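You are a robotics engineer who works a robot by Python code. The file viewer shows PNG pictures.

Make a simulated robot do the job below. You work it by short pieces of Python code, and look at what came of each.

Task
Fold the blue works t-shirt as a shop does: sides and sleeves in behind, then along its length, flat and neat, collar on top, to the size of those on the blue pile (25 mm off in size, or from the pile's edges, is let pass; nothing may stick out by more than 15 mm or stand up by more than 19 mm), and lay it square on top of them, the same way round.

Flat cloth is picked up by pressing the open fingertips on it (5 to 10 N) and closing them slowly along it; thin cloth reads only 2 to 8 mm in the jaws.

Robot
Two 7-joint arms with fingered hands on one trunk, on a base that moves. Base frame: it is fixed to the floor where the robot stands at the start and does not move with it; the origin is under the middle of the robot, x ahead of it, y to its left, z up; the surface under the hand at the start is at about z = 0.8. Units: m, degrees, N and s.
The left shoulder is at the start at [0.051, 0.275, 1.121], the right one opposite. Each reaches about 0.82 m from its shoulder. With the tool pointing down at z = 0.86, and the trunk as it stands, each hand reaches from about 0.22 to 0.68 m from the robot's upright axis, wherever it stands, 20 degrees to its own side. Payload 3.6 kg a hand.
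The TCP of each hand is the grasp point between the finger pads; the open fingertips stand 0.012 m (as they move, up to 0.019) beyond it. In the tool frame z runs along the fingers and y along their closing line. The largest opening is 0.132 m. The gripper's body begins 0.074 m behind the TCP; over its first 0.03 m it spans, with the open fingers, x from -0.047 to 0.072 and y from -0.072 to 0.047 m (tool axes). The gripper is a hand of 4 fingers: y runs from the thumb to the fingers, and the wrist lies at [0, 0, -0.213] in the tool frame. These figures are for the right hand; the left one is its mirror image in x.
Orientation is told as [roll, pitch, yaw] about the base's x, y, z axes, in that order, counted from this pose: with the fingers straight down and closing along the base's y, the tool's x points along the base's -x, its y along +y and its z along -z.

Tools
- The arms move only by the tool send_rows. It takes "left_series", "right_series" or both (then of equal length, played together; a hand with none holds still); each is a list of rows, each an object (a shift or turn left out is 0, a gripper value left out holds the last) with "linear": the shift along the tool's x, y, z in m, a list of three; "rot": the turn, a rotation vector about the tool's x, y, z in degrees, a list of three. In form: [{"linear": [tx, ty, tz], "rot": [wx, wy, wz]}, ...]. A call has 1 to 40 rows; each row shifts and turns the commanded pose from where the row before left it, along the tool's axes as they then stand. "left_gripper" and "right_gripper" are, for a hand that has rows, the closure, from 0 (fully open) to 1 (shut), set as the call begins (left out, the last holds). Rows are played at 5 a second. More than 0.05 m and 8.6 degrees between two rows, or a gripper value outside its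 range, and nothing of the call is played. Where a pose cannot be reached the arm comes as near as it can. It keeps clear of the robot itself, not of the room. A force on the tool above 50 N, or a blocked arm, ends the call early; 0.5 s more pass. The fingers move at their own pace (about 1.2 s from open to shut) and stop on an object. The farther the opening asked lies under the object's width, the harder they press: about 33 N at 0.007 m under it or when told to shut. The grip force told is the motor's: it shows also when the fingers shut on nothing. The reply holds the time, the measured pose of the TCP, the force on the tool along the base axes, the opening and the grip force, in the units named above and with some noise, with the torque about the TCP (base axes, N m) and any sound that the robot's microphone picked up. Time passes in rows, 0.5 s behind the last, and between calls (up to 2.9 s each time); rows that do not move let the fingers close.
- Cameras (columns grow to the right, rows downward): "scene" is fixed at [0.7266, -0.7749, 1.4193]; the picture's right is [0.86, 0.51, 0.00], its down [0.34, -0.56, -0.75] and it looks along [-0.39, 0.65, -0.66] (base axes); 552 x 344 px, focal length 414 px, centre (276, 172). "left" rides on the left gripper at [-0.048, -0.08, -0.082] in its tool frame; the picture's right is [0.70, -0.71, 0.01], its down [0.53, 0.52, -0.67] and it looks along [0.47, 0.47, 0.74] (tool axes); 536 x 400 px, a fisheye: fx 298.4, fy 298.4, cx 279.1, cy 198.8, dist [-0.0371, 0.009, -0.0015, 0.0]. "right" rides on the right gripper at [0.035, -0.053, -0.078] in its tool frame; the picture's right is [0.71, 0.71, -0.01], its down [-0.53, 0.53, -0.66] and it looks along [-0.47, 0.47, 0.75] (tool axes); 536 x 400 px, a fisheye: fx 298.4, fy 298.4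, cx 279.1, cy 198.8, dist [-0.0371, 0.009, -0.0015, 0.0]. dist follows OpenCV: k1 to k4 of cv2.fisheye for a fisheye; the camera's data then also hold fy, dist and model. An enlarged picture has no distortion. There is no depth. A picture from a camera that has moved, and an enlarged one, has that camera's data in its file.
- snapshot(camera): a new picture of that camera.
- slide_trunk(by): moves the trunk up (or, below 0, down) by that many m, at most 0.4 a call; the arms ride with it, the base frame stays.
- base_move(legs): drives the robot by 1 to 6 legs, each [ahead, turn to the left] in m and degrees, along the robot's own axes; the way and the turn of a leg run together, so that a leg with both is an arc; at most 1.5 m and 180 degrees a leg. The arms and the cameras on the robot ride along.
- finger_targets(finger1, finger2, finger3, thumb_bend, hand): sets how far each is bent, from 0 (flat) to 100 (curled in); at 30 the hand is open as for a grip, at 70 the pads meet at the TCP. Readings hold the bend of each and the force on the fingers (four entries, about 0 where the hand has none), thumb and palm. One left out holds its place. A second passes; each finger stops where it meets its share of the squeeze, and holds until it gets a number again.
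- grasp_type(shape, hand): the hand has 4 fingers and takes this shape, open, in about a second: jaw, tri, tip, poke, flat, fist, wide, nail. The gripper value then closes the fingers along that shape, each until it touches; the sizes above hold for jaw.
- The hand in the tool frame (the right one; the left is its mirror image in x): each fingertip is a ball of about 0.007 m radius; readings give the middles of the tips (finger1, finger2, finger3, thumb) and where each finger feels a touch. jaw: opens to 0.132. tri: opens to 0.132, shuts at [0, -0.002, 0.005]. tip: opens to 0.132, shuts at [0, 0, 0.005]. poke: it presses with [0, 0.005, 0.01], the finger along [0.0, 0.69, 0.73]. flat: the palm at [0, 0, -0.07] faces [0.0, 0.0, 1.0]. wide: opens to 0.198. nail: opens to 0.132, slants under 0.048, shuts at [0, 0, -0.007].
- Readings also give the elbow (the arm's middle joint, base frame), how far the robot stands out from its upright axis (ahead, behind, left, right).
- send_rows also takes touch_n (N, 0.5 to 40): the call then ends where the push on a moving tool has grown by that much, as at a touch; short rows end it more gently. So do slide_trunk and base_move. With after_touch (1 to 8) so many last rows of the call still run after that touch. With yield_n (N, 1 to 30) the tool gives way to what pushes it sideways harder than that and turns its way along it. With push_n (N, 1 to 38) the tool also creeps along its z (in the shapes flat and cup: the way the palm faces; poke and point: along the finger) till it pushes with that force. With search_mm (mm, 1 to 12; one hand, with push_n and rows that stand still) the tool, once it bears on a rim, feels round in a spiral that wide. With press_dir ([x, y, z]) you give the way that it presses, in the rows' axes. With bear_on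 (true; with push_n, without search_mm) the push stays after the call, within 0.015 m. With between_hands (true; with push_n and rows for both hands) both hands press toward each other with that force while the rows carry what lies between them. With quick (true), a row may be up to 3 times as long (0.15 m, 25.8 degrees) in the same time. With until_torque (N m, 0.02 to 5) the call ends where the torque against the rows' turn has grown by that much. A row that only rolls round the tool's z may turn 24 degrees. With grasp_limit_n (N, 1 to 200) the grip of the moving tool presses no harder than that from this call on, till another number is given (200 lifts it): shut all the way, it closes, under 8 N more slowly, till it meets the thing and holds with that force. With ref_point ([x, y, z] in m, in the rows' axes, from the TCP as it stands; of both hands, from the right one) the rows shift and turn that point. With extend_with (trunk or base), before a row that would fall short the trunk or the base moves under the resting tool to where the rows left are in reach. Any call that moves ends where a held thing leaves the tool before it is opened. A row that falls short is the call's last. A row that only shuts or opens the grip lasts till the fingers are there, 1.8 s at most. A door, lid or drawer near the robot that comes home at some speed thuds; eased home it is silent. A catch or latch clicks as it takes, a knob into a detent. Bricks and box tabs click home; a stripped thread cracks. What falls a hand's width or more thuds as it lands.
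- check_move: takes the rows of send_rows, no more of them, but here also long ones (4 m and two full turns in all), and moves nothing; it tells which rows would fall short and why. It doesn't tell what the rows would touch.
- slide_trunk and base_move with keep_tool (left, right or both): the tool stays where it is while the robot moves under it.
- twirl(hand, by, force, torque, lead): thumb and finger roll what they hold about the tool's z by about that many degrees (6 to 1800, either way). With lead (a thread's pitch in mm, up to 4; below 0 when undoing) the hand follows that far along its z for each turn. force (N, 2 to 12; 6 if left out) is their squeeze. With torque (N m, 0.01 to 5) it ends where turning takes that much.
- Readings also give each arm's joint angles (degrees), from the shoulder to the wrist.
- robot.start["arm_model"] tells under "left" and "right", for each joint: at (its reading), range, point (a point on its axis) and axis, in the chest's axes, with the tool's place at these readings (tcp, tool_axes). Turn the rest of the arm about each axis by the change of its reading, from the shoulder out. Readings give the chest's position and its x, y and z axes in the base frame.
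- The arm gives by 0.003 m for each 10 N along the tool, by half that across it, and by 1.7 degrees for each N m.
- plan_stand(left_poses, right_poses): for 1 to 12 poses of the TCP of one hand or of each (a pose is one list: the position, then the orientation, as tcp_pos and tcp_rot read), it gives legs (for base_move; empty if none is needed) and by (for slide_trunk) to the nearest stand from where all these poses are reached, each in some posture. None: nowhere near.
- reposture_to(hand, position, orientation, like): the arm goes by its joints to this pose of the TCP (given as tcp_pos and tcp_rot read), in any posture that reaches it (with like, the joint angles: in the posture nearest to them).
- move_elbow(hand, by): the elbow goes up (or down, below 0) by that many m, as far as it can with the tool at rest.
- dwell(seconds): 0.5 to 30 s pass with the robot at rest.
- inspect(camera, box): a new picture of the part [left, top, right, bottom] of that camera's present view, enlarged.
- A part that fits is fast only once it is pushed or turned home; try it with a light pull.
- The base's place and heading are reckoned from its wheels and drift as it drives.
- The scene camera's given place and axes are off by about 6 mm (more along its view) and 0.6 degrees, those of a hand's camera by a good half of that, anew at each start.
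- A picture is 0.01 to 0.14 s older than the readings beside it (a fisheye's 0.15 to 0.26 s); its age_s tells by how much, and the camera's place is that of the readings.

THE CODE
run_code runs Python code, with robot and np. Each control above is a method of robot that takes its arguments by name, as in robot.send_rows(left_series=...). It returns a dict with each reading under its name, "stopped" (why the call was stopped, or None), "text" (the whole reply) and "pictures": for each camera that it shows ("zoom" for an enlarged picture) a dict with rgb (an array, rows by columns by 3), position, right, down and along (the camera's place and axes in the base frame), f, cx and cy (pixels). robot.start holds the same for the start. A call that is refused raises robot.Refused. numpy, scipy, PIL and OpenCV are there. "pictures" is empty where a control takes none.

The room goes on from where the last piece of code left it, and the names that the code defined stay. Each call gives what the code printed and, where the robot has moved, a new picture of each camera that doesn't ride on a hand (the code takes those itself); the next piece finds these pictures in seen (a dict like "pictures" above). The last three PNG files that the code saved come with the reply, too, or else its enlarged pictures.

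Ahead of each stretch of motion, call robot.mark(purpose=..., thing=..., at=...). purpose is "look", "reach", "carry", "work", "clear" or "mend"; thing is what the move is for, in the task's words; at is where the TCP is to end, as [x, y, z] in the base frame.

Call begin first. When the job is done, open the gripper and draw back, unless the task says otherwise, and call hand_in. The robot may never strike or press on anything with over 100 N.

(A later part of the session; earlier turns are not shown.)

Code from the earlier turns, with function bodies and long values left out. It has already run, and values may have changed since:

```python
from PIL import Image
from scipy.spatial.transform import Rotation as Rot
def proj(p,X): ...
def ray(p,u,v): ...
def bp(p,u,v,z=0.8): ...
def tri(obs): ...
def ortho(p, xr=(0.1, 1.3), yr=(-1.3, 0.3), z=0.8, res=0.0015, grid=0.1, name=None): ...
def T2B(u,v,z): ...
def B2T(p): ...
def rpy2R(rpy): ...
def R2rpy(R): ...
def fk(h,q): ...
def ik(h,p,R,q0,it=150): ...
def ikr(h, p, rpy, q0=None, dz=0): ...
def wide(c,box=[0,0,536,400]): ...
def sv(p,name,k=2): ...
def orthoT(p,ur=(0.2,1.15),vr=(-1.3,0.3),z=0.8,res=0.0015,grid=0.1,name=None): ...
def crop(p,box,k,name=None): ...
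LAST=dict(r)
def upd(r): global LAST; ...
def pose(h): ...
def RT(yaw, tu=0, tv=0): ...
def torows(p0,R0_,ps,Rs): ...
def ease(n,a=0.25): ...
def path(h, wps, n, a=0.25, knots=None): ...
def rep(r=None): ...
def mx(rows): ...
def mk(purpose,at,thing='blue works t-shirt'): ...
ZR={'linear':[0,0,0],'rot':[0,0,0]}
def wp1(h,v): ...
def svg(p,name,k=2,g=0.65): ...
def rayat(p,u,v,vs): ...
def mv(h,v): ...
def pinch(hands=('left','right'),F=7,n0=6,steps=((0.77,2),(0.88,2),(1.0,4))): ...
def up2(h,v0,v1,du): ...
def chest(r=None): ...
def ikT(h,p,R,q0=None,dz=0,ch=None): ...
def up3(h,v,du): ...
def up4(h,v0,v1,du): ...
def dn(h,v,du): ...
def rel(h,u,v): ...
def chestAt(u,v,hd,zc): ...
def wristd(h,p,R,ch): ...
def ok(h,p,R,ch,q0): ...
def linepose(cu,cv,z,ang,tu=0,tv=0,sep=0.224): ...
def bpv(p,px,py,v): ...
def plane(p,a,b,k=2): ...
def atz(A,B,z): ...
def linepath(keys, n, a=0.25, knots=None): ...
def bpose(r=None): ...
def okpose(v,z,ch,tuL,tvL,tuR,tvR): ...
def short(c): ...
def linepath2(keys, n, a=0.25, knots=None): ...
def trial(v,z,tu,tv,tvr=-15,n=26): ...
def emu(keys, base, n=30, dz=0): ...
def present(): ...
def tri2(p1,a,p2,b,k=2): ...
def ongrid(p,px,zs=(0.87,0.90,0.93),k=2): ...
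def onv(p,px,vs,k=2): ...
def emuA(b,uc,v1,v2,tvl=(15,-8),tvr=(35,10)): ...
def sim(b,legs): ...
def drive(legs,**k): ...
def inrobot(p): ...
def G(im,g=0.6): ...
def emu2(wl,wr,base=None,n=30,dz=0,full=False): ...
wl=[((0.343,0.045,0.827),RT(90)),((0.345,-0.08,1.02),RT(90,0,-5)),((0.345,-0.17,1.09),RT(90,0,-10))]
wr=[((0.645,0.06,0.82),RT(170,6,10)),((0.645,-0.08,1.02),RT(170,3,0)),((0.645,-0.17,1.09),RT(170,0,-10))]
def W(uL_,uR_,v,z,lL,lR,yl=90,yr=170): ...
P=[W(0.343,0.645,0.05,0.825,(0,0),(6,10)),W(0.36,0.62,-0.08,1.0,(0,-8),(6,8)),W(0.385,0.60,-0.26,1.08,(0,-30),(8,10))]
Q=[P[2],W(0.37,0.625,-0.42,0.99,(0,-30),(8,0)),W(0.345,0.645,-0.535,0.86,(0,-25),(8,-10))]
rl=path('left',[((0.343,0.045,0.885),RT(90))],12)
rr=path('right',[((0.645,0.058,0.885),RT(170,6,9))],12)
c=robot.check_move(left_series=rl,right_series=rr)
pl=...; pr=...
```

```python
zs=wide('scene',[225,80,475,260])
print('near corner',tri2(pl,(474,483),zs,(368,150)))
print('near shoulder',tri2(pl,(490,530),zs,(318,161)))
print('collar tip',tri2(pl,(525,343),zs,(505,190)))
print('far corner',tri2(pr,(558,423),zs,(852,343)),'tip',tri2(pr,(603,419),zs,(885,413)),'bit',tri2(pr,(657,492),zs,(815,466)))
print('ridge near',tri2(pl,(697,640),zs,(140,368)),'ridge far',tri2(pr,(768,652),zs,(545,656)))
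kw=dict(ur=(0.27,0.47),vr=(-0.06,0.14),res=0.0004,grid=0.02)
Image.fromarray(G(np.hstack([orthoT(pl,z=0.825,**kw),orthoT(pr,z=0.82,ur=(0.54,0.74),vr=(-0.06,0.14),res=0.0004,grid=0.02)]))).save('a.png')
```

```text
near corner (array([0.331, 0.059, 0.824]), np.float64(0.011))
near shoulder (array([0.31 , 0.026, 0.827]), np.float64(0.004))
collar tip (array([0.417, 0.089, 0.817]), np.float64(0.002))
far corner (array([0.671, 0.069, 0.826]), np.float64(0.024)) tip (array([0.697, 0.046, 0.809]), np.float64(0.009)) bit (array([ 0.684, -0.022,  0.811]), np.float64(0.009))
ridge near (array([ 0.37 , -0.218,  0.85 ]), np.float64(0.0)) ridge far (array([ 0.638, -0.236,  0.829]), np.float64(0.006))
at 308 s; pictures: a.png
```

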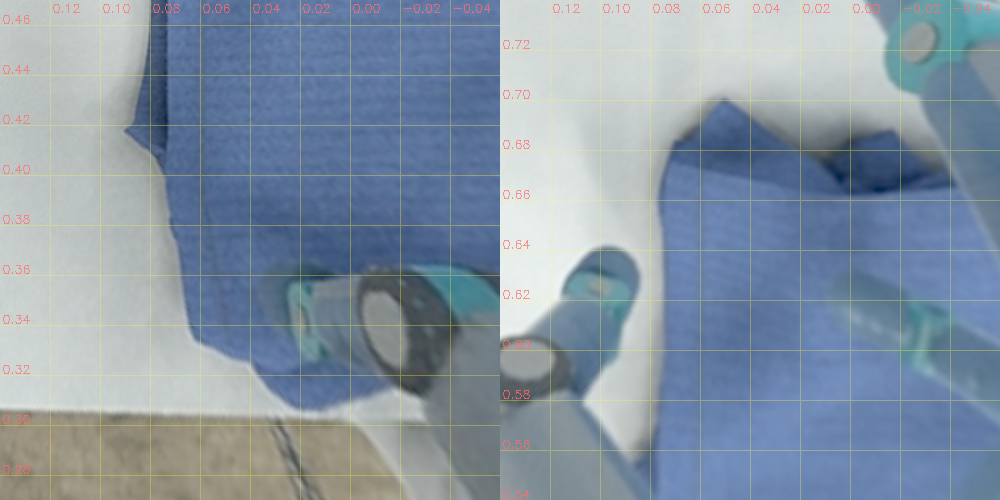

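```python
rl=path('left',[((0.344,0.050,0.825),RT(90))],7);rr=path('right',[((0.651,0.065,0.825),RT(172,3,7))],7)
c=robot.check_move(left_series=rl,right_series=rr);print(short(c))
if short(c)=='OK':
    r=upd(robot.send_rows(left_series=rl,right_series=rr,touch_n=8));rep(r)
    for h in ('left','right'): print(LAST[h+'_finger forces'])
    svg(wide('left'),'b.png',g=0.55);svg(wide('right'),'c.png',g=0.55)
```

```text
OK
t 312.3 stopped None
left [0.3444 0.0506 0.8247] rot [0.1, 0.0, 82.9] F [ 0.1 -0.8  0. ] open 0.0562 grip 0.2 q [  72.   41.  -85.  117. -108.   78.   61.]
right [0.6509 0.0644 0.8278] rot [-7.2, 2.4, 164.7] F [0.5 0.2 6. ] open 0.0547 grip 0.1 q [ 84.  -4. -86.   8. -82.  69. -23.]
[0.1, 0.1, 0.0, 0.1, 0.0, 0.0]
[0.0, 0.0, 0.0, 0.0, 0.0, 0.1]
at 312 s; pictures: scene, b.png, c.png
```

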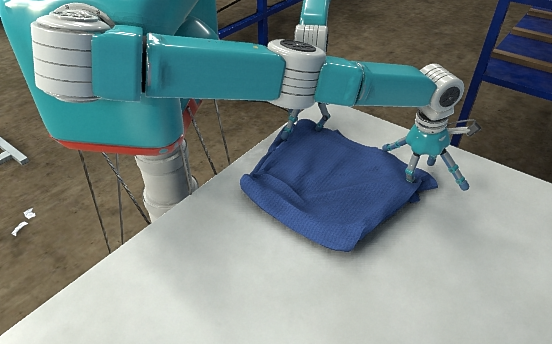

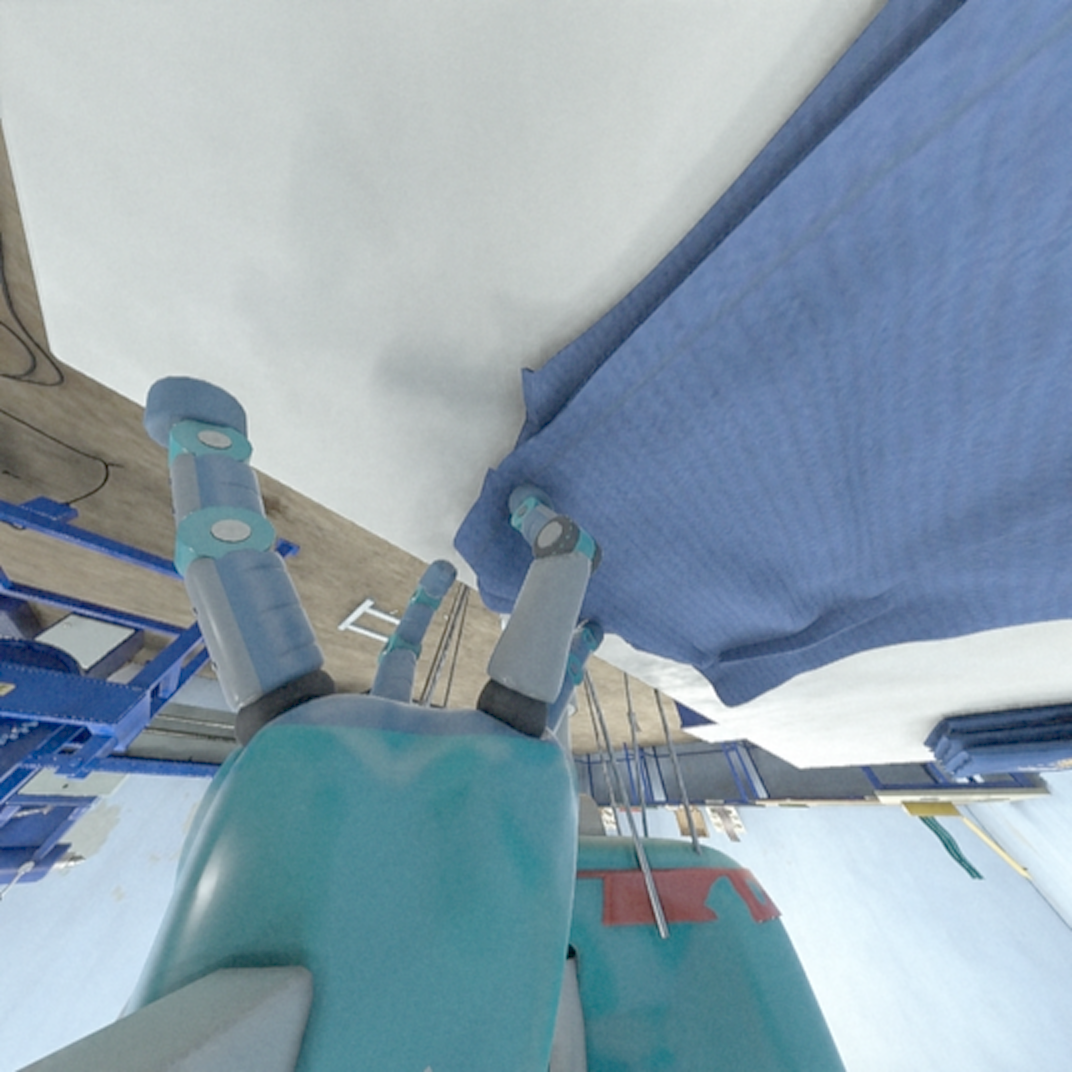

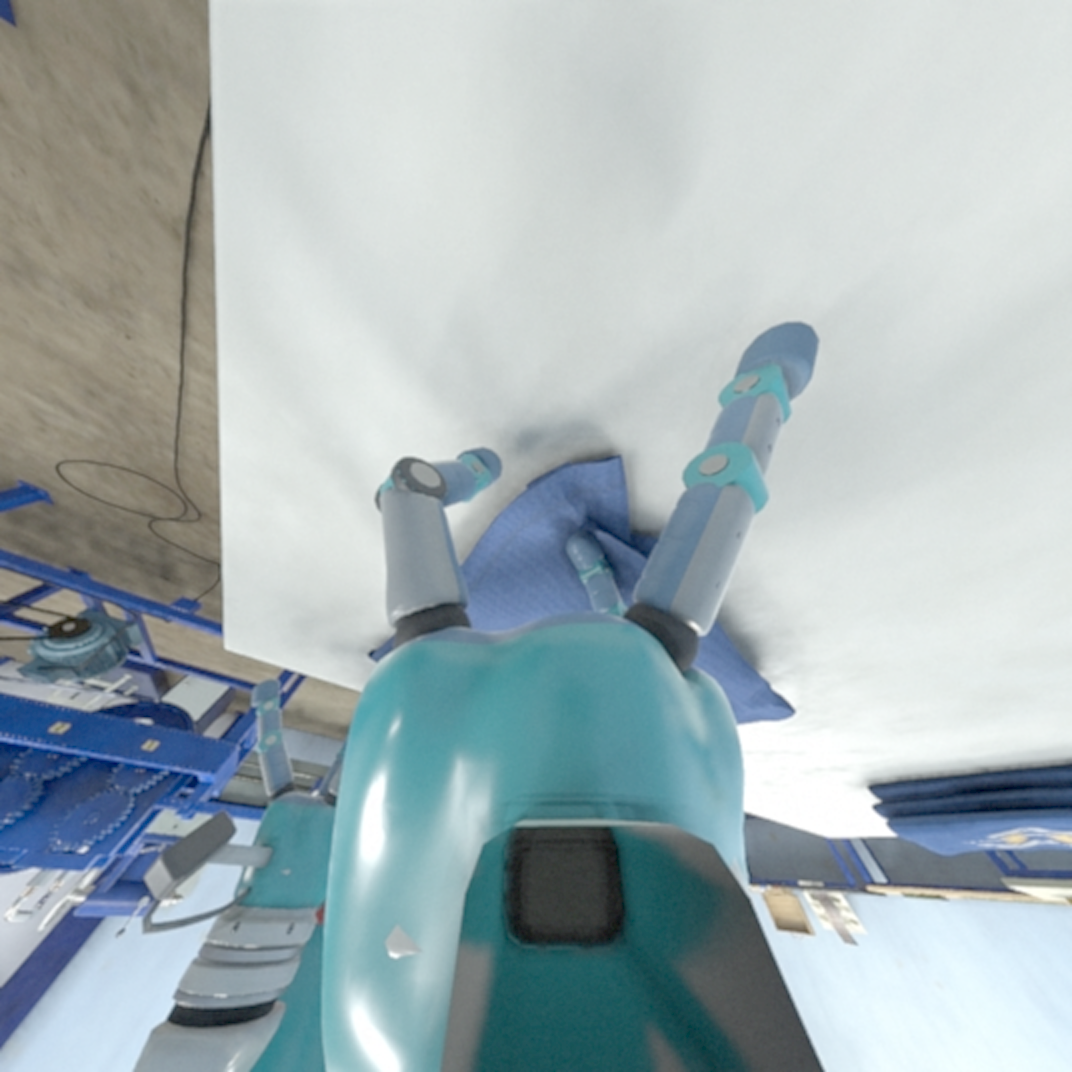

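```python
mk('mend',(0.344,0.05,0.822))
dn=lambda d:{'linear':[0,0,d],'rot':[0,0,0]}
for g,rl,rr in [(0.72,[dn(0.002),dn(0.001)],[ZR]*2),(0.86,[ZR]*2,[dn(0.001),ZR]),(1.0,[ZR]*4,[ZR]*4)]:
    r=upd(robot.send_rows(left_series=rl,right_series=rr,left_gripper=g,right_gripper=g))
rep(r)
mk('mend',(0.348,0.035,0.88))
rl=path('left',[((0.348,0.035,0.878),RT(90,0,-2))],6);rr=path('right',[((0.645,0.042,0.882),RT(172,4,8))],6)
r=upd(robot.send_rows(left_series=rl,right_series=rr));rep(r)
svg(wide('left'),'b.png',g=0.55);svg(wide('right'),'c.png',g=0.55);svg(wide('scene',[225,60,475,260]),'a.png',g=0.55)
```

```text
t 316.6 stopped None
left [0.345  0.0502 0.8225] rot [0.1, 0.1, 82.9] F [ 0.3 -0.5  0.3] open 0.0114 grip 32.3 q [  71.   40.  -85.  117. -108.   78.   61.]
right [0.6506 0.064  0.8244] rot [-7.4, 2.3, 164.7] F [-0.1  0.2  0.1] open 0.0129 grip 33.0 q [ 84.  -0. -85.  17. -84.  68. -18.]
t 318.4 stopped None
left [0.3468 0.0354 0.8781] rot [-0.2, 2.2, 82.4] F [ 0.4 -0.3 -0.2] open 0.0114 grip 33.7 q [  76.   42.  -81.  121. -101.   80.   62.]
right [0.6452 0.0435 0.8821] rot [-8.6, 2.8, 165.1] F [-0.   0.3 -0.1] open 0.0129 grip 32.4 q [ 88.  18. -87.  51. -86.  69.  -1.]
at 318 s; pictures: scene, b.png, c.png, a.png
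```

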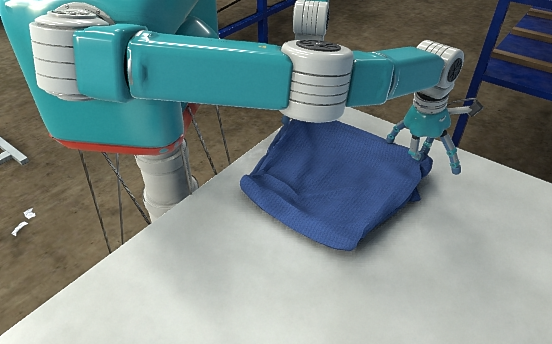

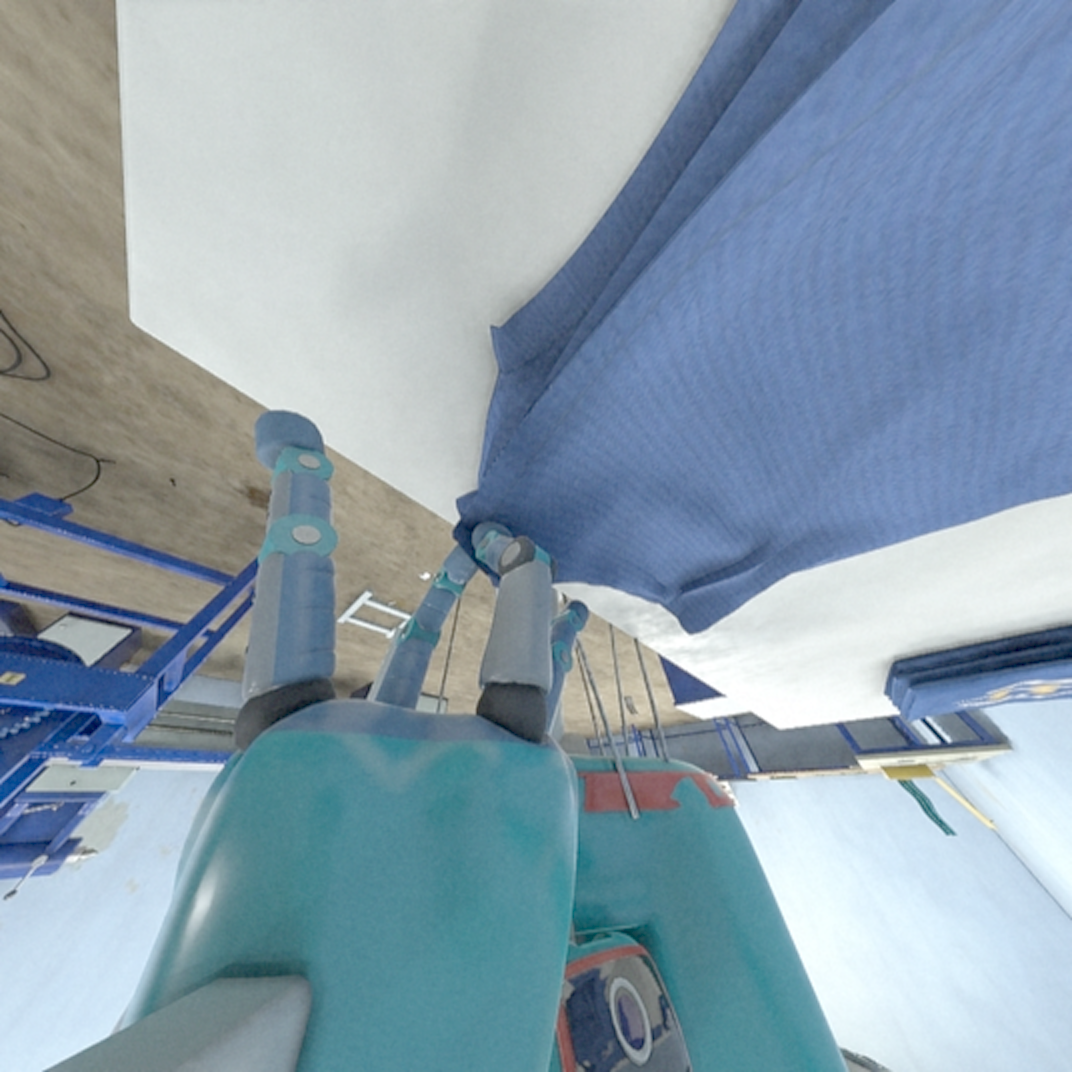

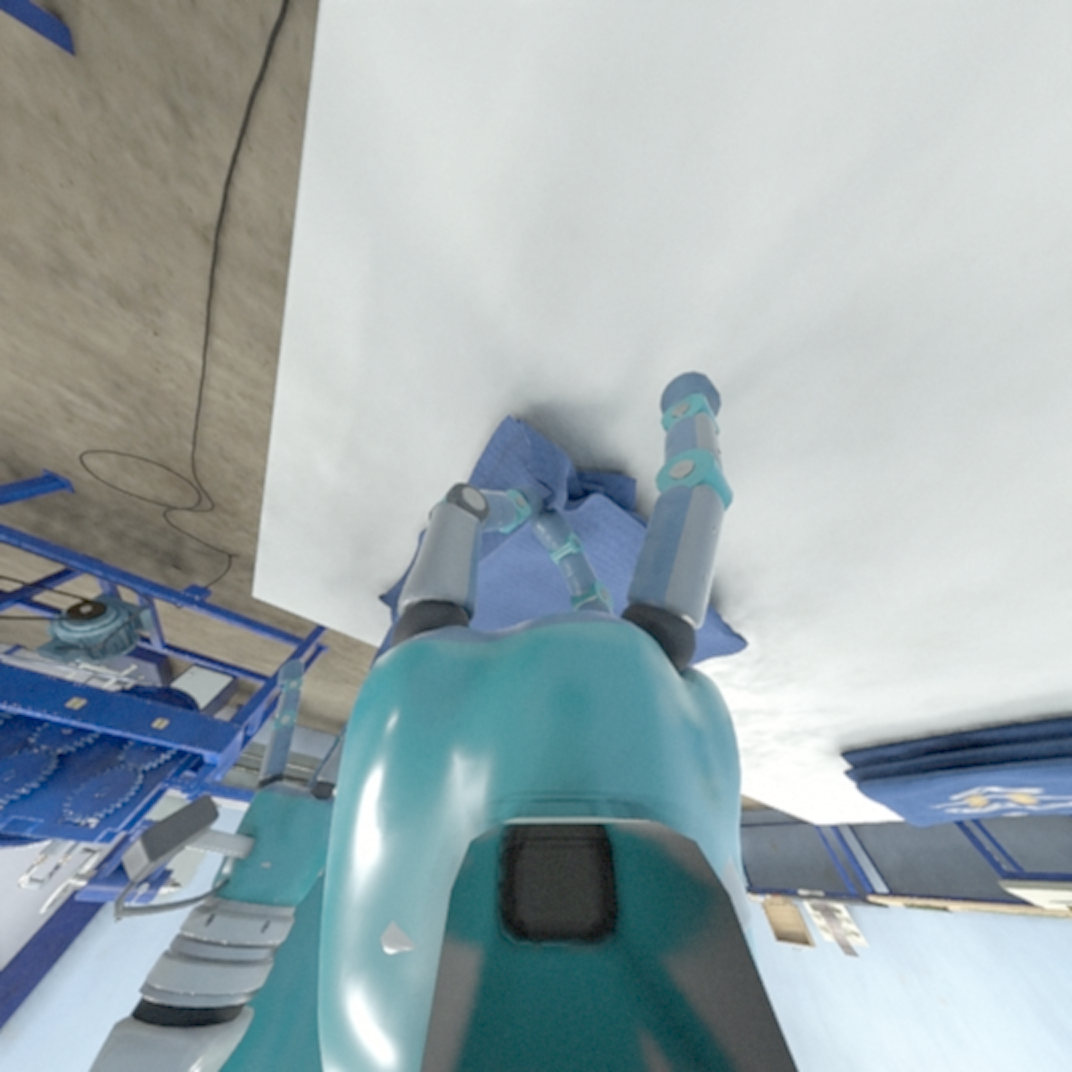

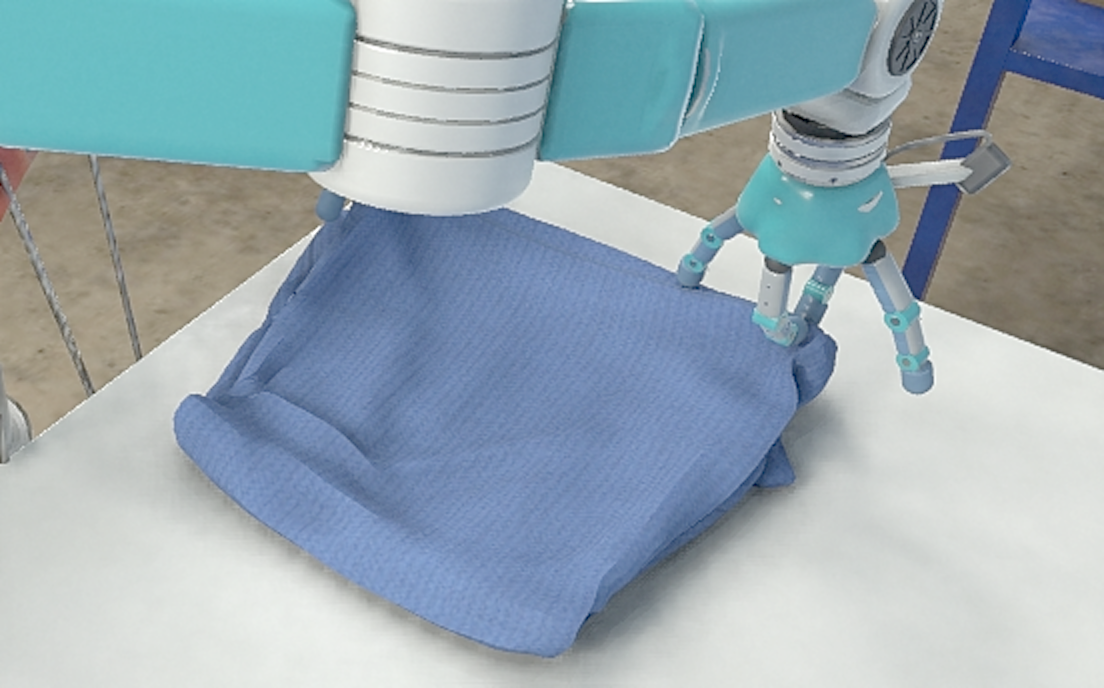

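```python
mk('mend',(0.36,-0.06,0.99))
rl=path('left',[((0.36,-0.06,0.985),RT(90,0,-8))],9);rr=path('right',[((0.632,-0.055,0.99),RT(172,6,8))],9)
c=robot.check_move(left_series=rl,right_series=rr);print(short(c))
if short(c)=='OK':
    r=upd(robot.send_rows(left_series=rl,right_series=rr));rep(r)
    pl=wide('left');pr=wide('right');svg(pl,'b.png',g=0.55);svg(pr,'c.png',g=0.55);svg(wide('scene',[200,20,500,260]),'a.png',g=0.55)
```

```text
OK
t 320.8 stopped None
left [ 0.361  -0.0601  0.985 ] rot [0.0, 8.1, 82.9] F [-0.   0.1 -0.3] open 0.0118 grip 33.5 q [ 87.  32. -69. 119. -86.  85.  73.]
right [ 0.6321 -0.0557  0.9896] rot [-8.5, 4.8, 164.5] F [ 0.1  0.  -0.3] open 0.0129 grip 32.8 q [ 95.  44. -85.  88. -86.  75.  13.]
at 321 s; pictures: scene, b.png, c.png, a.png
```

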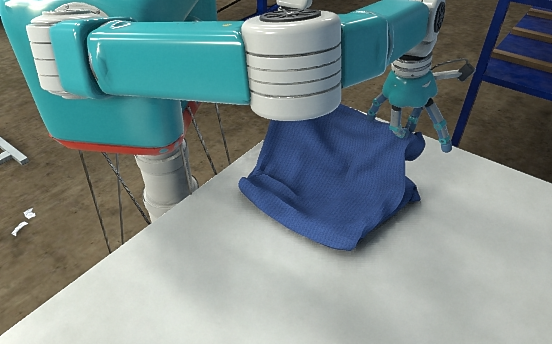

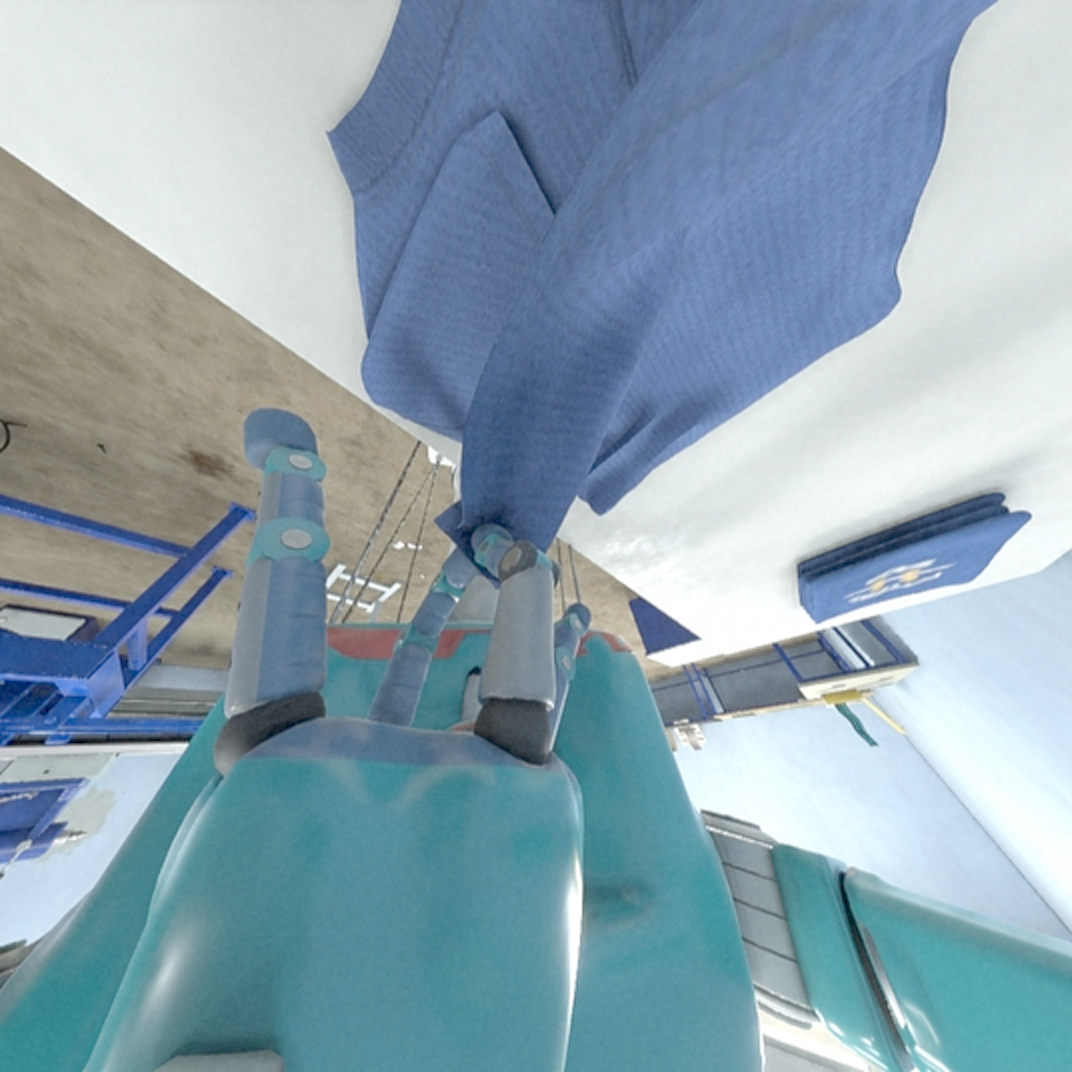

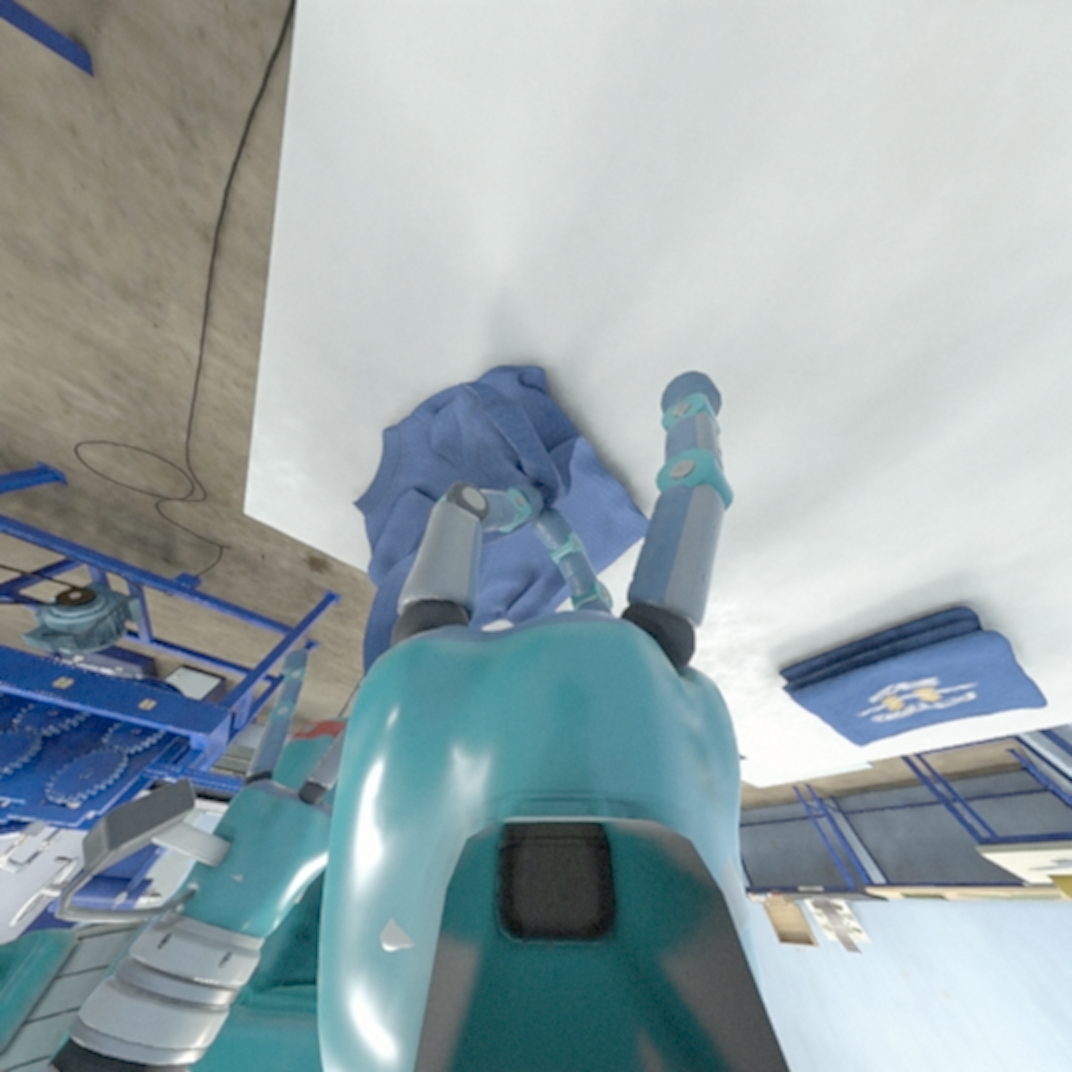

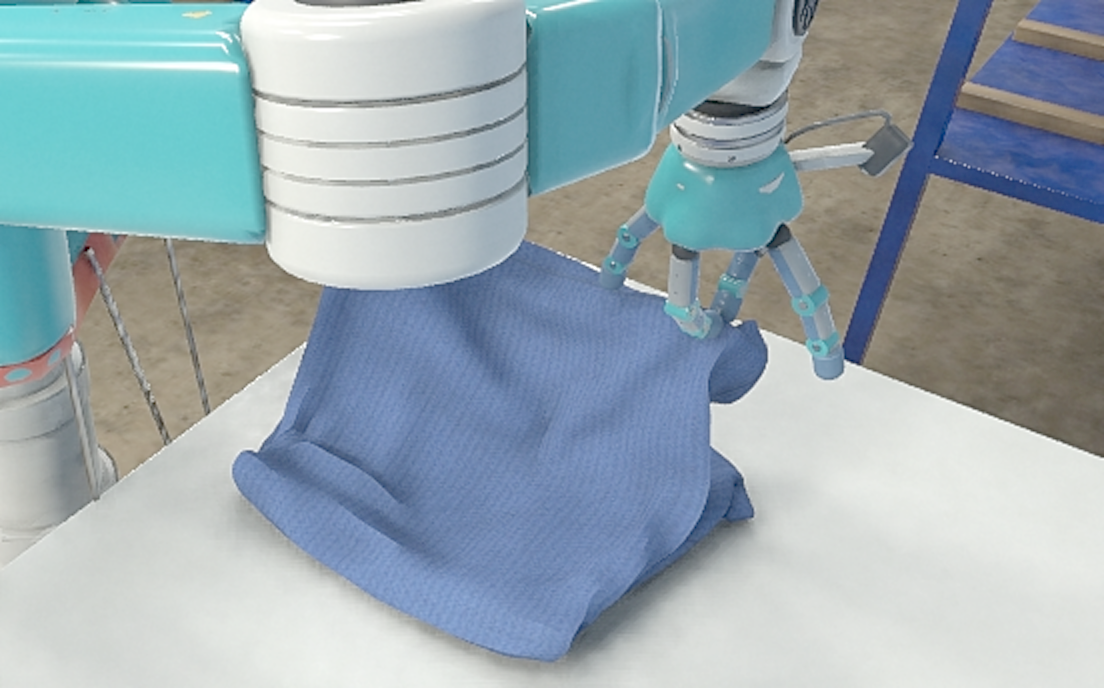

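```python
mk('mend',(0.375,-0.26,1.1))
rl=path('left',[((0.368,-0.16,1.07),RT(90,0,-18)),((0.375,-0.26,1.10),RT(90,0,-31))],12);rr=path('right',[((0.618,-0.16,1.073),RT(171,7,9)),((0.605,-0.26,1.105),RT(170,8,10))],12)
c=robot.check_move(left_series=rl,right_series=rr);print(short(c))
if short(c)=='OK':
    r=upd(robot.send_rows(left_series=rl,right_series=rr));rep(r)
    pl=wide('left');pr=wide('right')
    b=sim(bpose(),[[-0.08,-48]])[0];print(b,emu2([((0.375,-0.26,1.10),RT(90,0,-31))],[((0.605,-0.26,1.105),RT(170,8,10))],b,20))
    for f in (0.25,0.5,0.75):
        b=sim(bpose(),[[-0.08*f,-48*f]])[0];print(b,emu2([((0.375,-0.26,1.10),RT(90,0,-31))],[((0.605,-0.26,1.105),RT(170,8,10))],b,20))
    svg(pl,'b.png',g=0.55);svg(pr,'c.png',g=0.55)
```

```text
OK
t 324.4 stopped None
left [ 0.3755 -0.2608  1.0989] rot [-0.3, 30.9, 82.5] F [ 0.5  0.1 -0.6] open 0.0118 grip 32.7 q [ 98.  10. -57. 103. -79.  73.  82.]
right [ 0.6063 -0.2617  1.1022] rot [-11.4, 6.2, 163.3] F [ 0.1  0.2 -0.3] open 0.0125 grip 33.1 q [101.  86. -77. 123. -74.  81.  10.]
(np.float64(0.054), np.float64(-0.199), np.float64(-16.4)) right hand would fall short: row 20 (row 20: the arm would meet the robot's body; short by 0.007 m and 1.0 degrees; no clear posture reaches the last pose from here; it d
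(np.float64(0.099), np.float64(-0.226), np.float64(19.6)) OK
(np.float64(0.082), np.float64(-0.22), np.float64(7.6)) OK
(np.float64(0.067), np.float64(-0.211), np.float64(-4.4)) OK
at 325 s; pictures: scene, b.png, c.png
```

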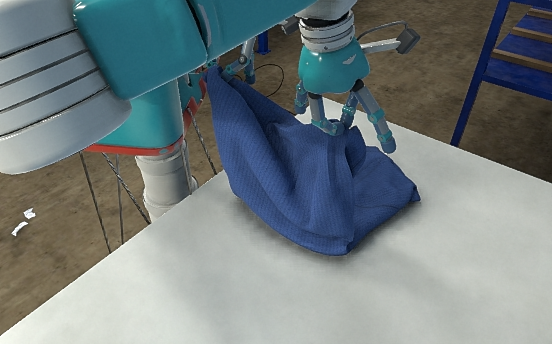

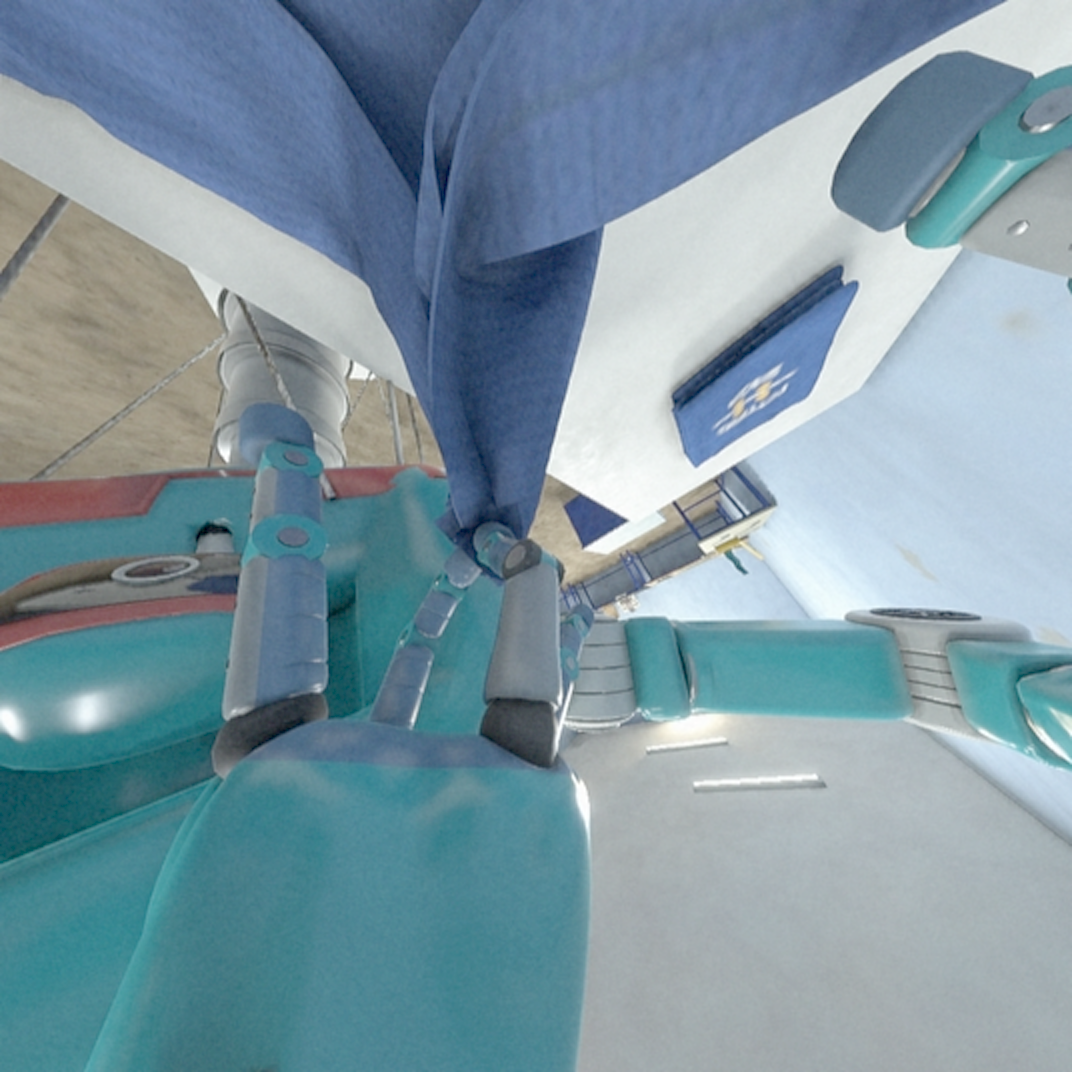

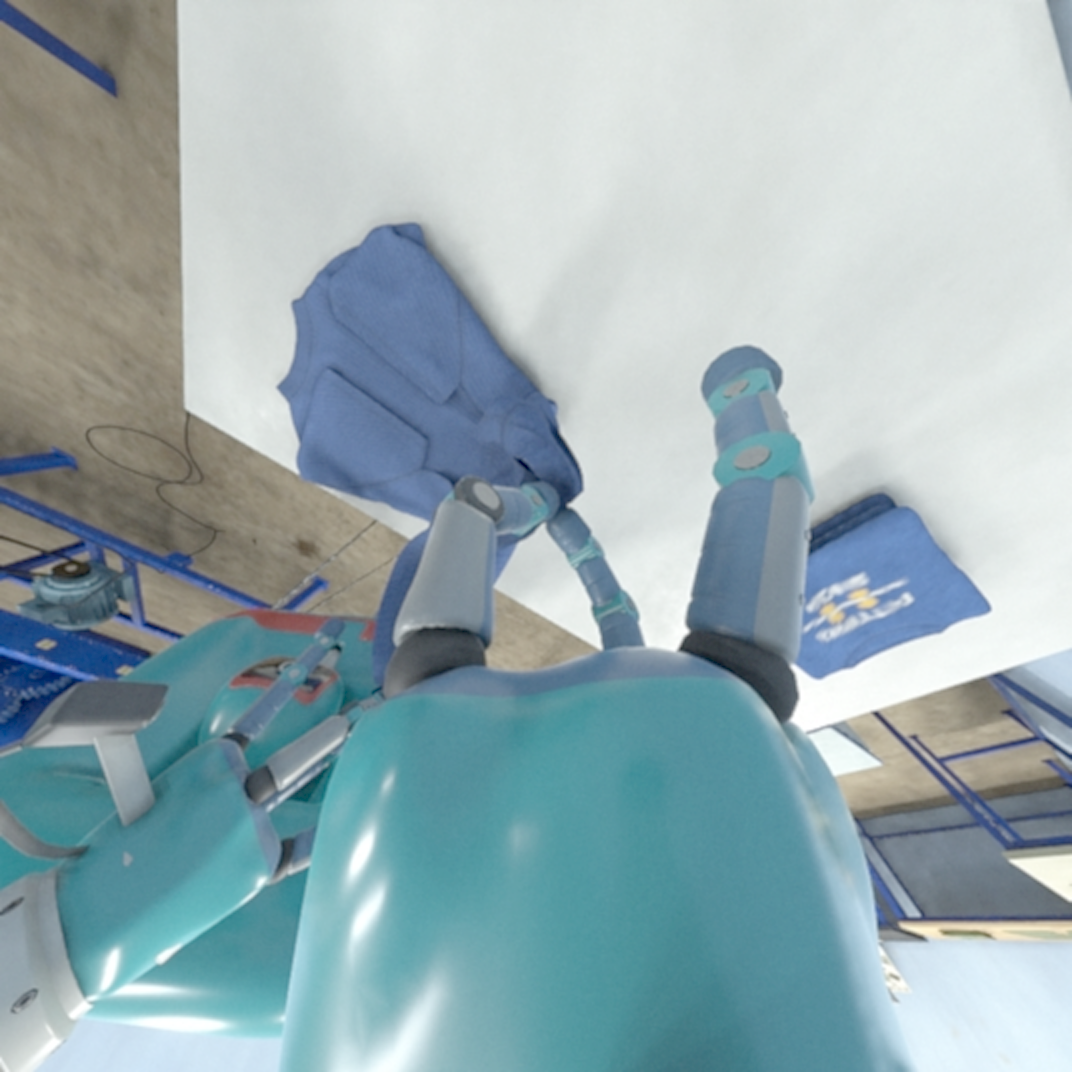

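```python
mk('mend',(0.375,-0.26,1.1))
r=drive([[-0.075,-45]],keep_tool='both');rep(r)
for ve,ul,tv in [(-0.55,0.36,-30),(-0.55,0.37,-40),(-0.57,0.38,-45)]:
    rl=path('left',[((0.37,-0.42,1.0),RT(90,0,-33)),((ul,ve,0.865),RT(90,0,tv))],22);rr=path('right',[((0.63,-0.42,1.0),RT(170,8,0)),((ul+0.295,ve,0.85),RT(170,6,-12))],22)
    print(ve,short(robot.check_move(left_series=rl,right_series=rr))[:200])
```

```text
331.6 None (np.float64(0.0588), np.float64(-0.2093), np.float64(-6.5)) 0.0118 0.0125
t 331.6 stopped None
left [ 0.3725 -0.2644  1.0997] rot [0.1, 30.8, 82.1] F [0.1 0.3 0.1] open 0.0118 grip 33.5 q [ 90.  40. -55. 122. -86.  73. 110.]
right [ 0.6045 -0.2679  1.1028] rot [-11.5, 6.0, 162.5] F [-0.1 -0.3 -0.3] open 0.0125 grip 32.8 q [106.  25. -76.  60. -75.  84. -30.]
-0.55 left hand would fall short: row 16, 17, 18, 19, 20, 21 (row 16: the arm would meet the robot's body; short by 0.004 m and 0.0 degrees; no clear posture reaches the last pose from here; it does with th
-0.55 left hand would fall short: row 18, 19, 20, 21 (row 18: the arm would meet the robot's body; short by 0.016 m and 1.0 degrees; the last pose is in reach with the trunk moved by -0.4 m; with extend_wit
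-0.57 left hand would fall short: row 17, 18, 19, 20, 21 (row 17: the arm would meet the robot's body; short by 0.006 m and 0.0 degrees; the last pose is in reach with the trunk moved by -0.4 m; with extend
at 333 s; pictures: scene
```

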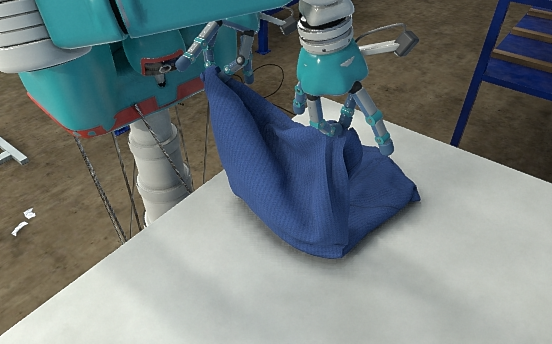

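```python
for ve,ul,tv,ze in [(-0.54,0.40,-40,0.865),(-0.54,0.40,-55,0.88),(-0.54,0.38,-55,0.88),(-0.54,0.37,-65,0.89),(-0.52,0.38,-45,0.87),(-0.56,0.40,-60,0.885)]:
    rl=path('left',[((0.38,-0.42,1.0),RT(90,0,(tv-31)/2)),((ul,ve,ze),RT(90,0,tv))],22);rr=path('right',[((0.64,-0.42,1.0),RT(170,8,0)),((ul+0.295,ve,0.85),RT(170,12,-5))],22)
    print(ve,ul,tv,short(robot.check_move(left_series=rl,right_series=rr))[:200])
```

```text
-0.54 0.4 -40 left hand would fall short: row 19, 20, 21 (row 19: the arm would meet the robot's body; short by 0.014 m and 0.0 degrees; the last pose is in reach with the trunk moved by -0.4 m; with extend_with th
-0.54 0.4 -55 OK
-0.54 0.38 -55 OK
-0.54 0.37 -65 OK
-0.52 0.38 -45 OK
-0.56 0.4 -60 OK
at 334 s; pictures: scene
```

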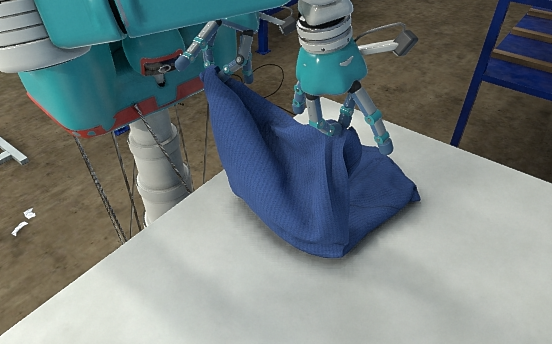

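```python
for ve,ul,tv,ze in [(-0.565,0.39,-62,0.89),(-0.56,0.40,-60,0.888),(-0.55,0.39,-58,0.887)]:
    rl=path('left',[((0.38,-0.43,1.0),RT(90,0,-46)),((ul,ve,ze),RT(90,0,tv))],22);rr=path('right',[((0.645,-0.44,0.995),RT(170,8,0)),((ul+0.29,ve-0.025,0.85),RT(170,8,-8))],22)
    c=robot.check_move(left_series=rl,right_series=rr);print(short(c)[:200])
    if short(c)=='OK': break
print(c['text'])
if short(c)=='OK':
    mk('mend',(ul,ve,ze))
    r=upd(robot.send_rows(left_series=rl,right_series=rr));rep(r)
    pl=wide('left');pr=wide('right');svg(pl,'b.png',g=0.55);svg(pr,'c.png',g=0.55);svg(wide('scene',[0,0,552,344]),'a.png',g=0.55)
```

```text
OK
every row is in reach
left fingertips at the last pose, as now bent (base frame): [[0.323, -0.572, 0.816], [0.312, -0.61, 0.889], [0.313, -0.649, 0.963], [0.325, -0.613, 0.889]]
right fingertips at the last pose, as now bent (base frame): [[0.675, -0.691, 0.857], [0.602, -0.672, 0.849], [0.532, -0.647, 0.833], [0.606, -0.662, 0.846]]
t 339.2 stopped None
left [ 0.3923 -0.5621  0.8935] rot [-0.9, 61.8, 82.0] F [0.  0.7 0.5] open 0.0118 grip 33.6 q [  71.   -8.  -77.   64. -119.   22.   94.]
right [ 0.6821 -0.5881  0.8485] rot [6.3, 9.4, 163.0] F [-0.   0.2  0.1] open 0.0125 grip 32.8 q [ 80.  27. -87.  26. -88.  69. -70.]
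at 340 s; pictures: scene, b.png, c.png, a.png
```

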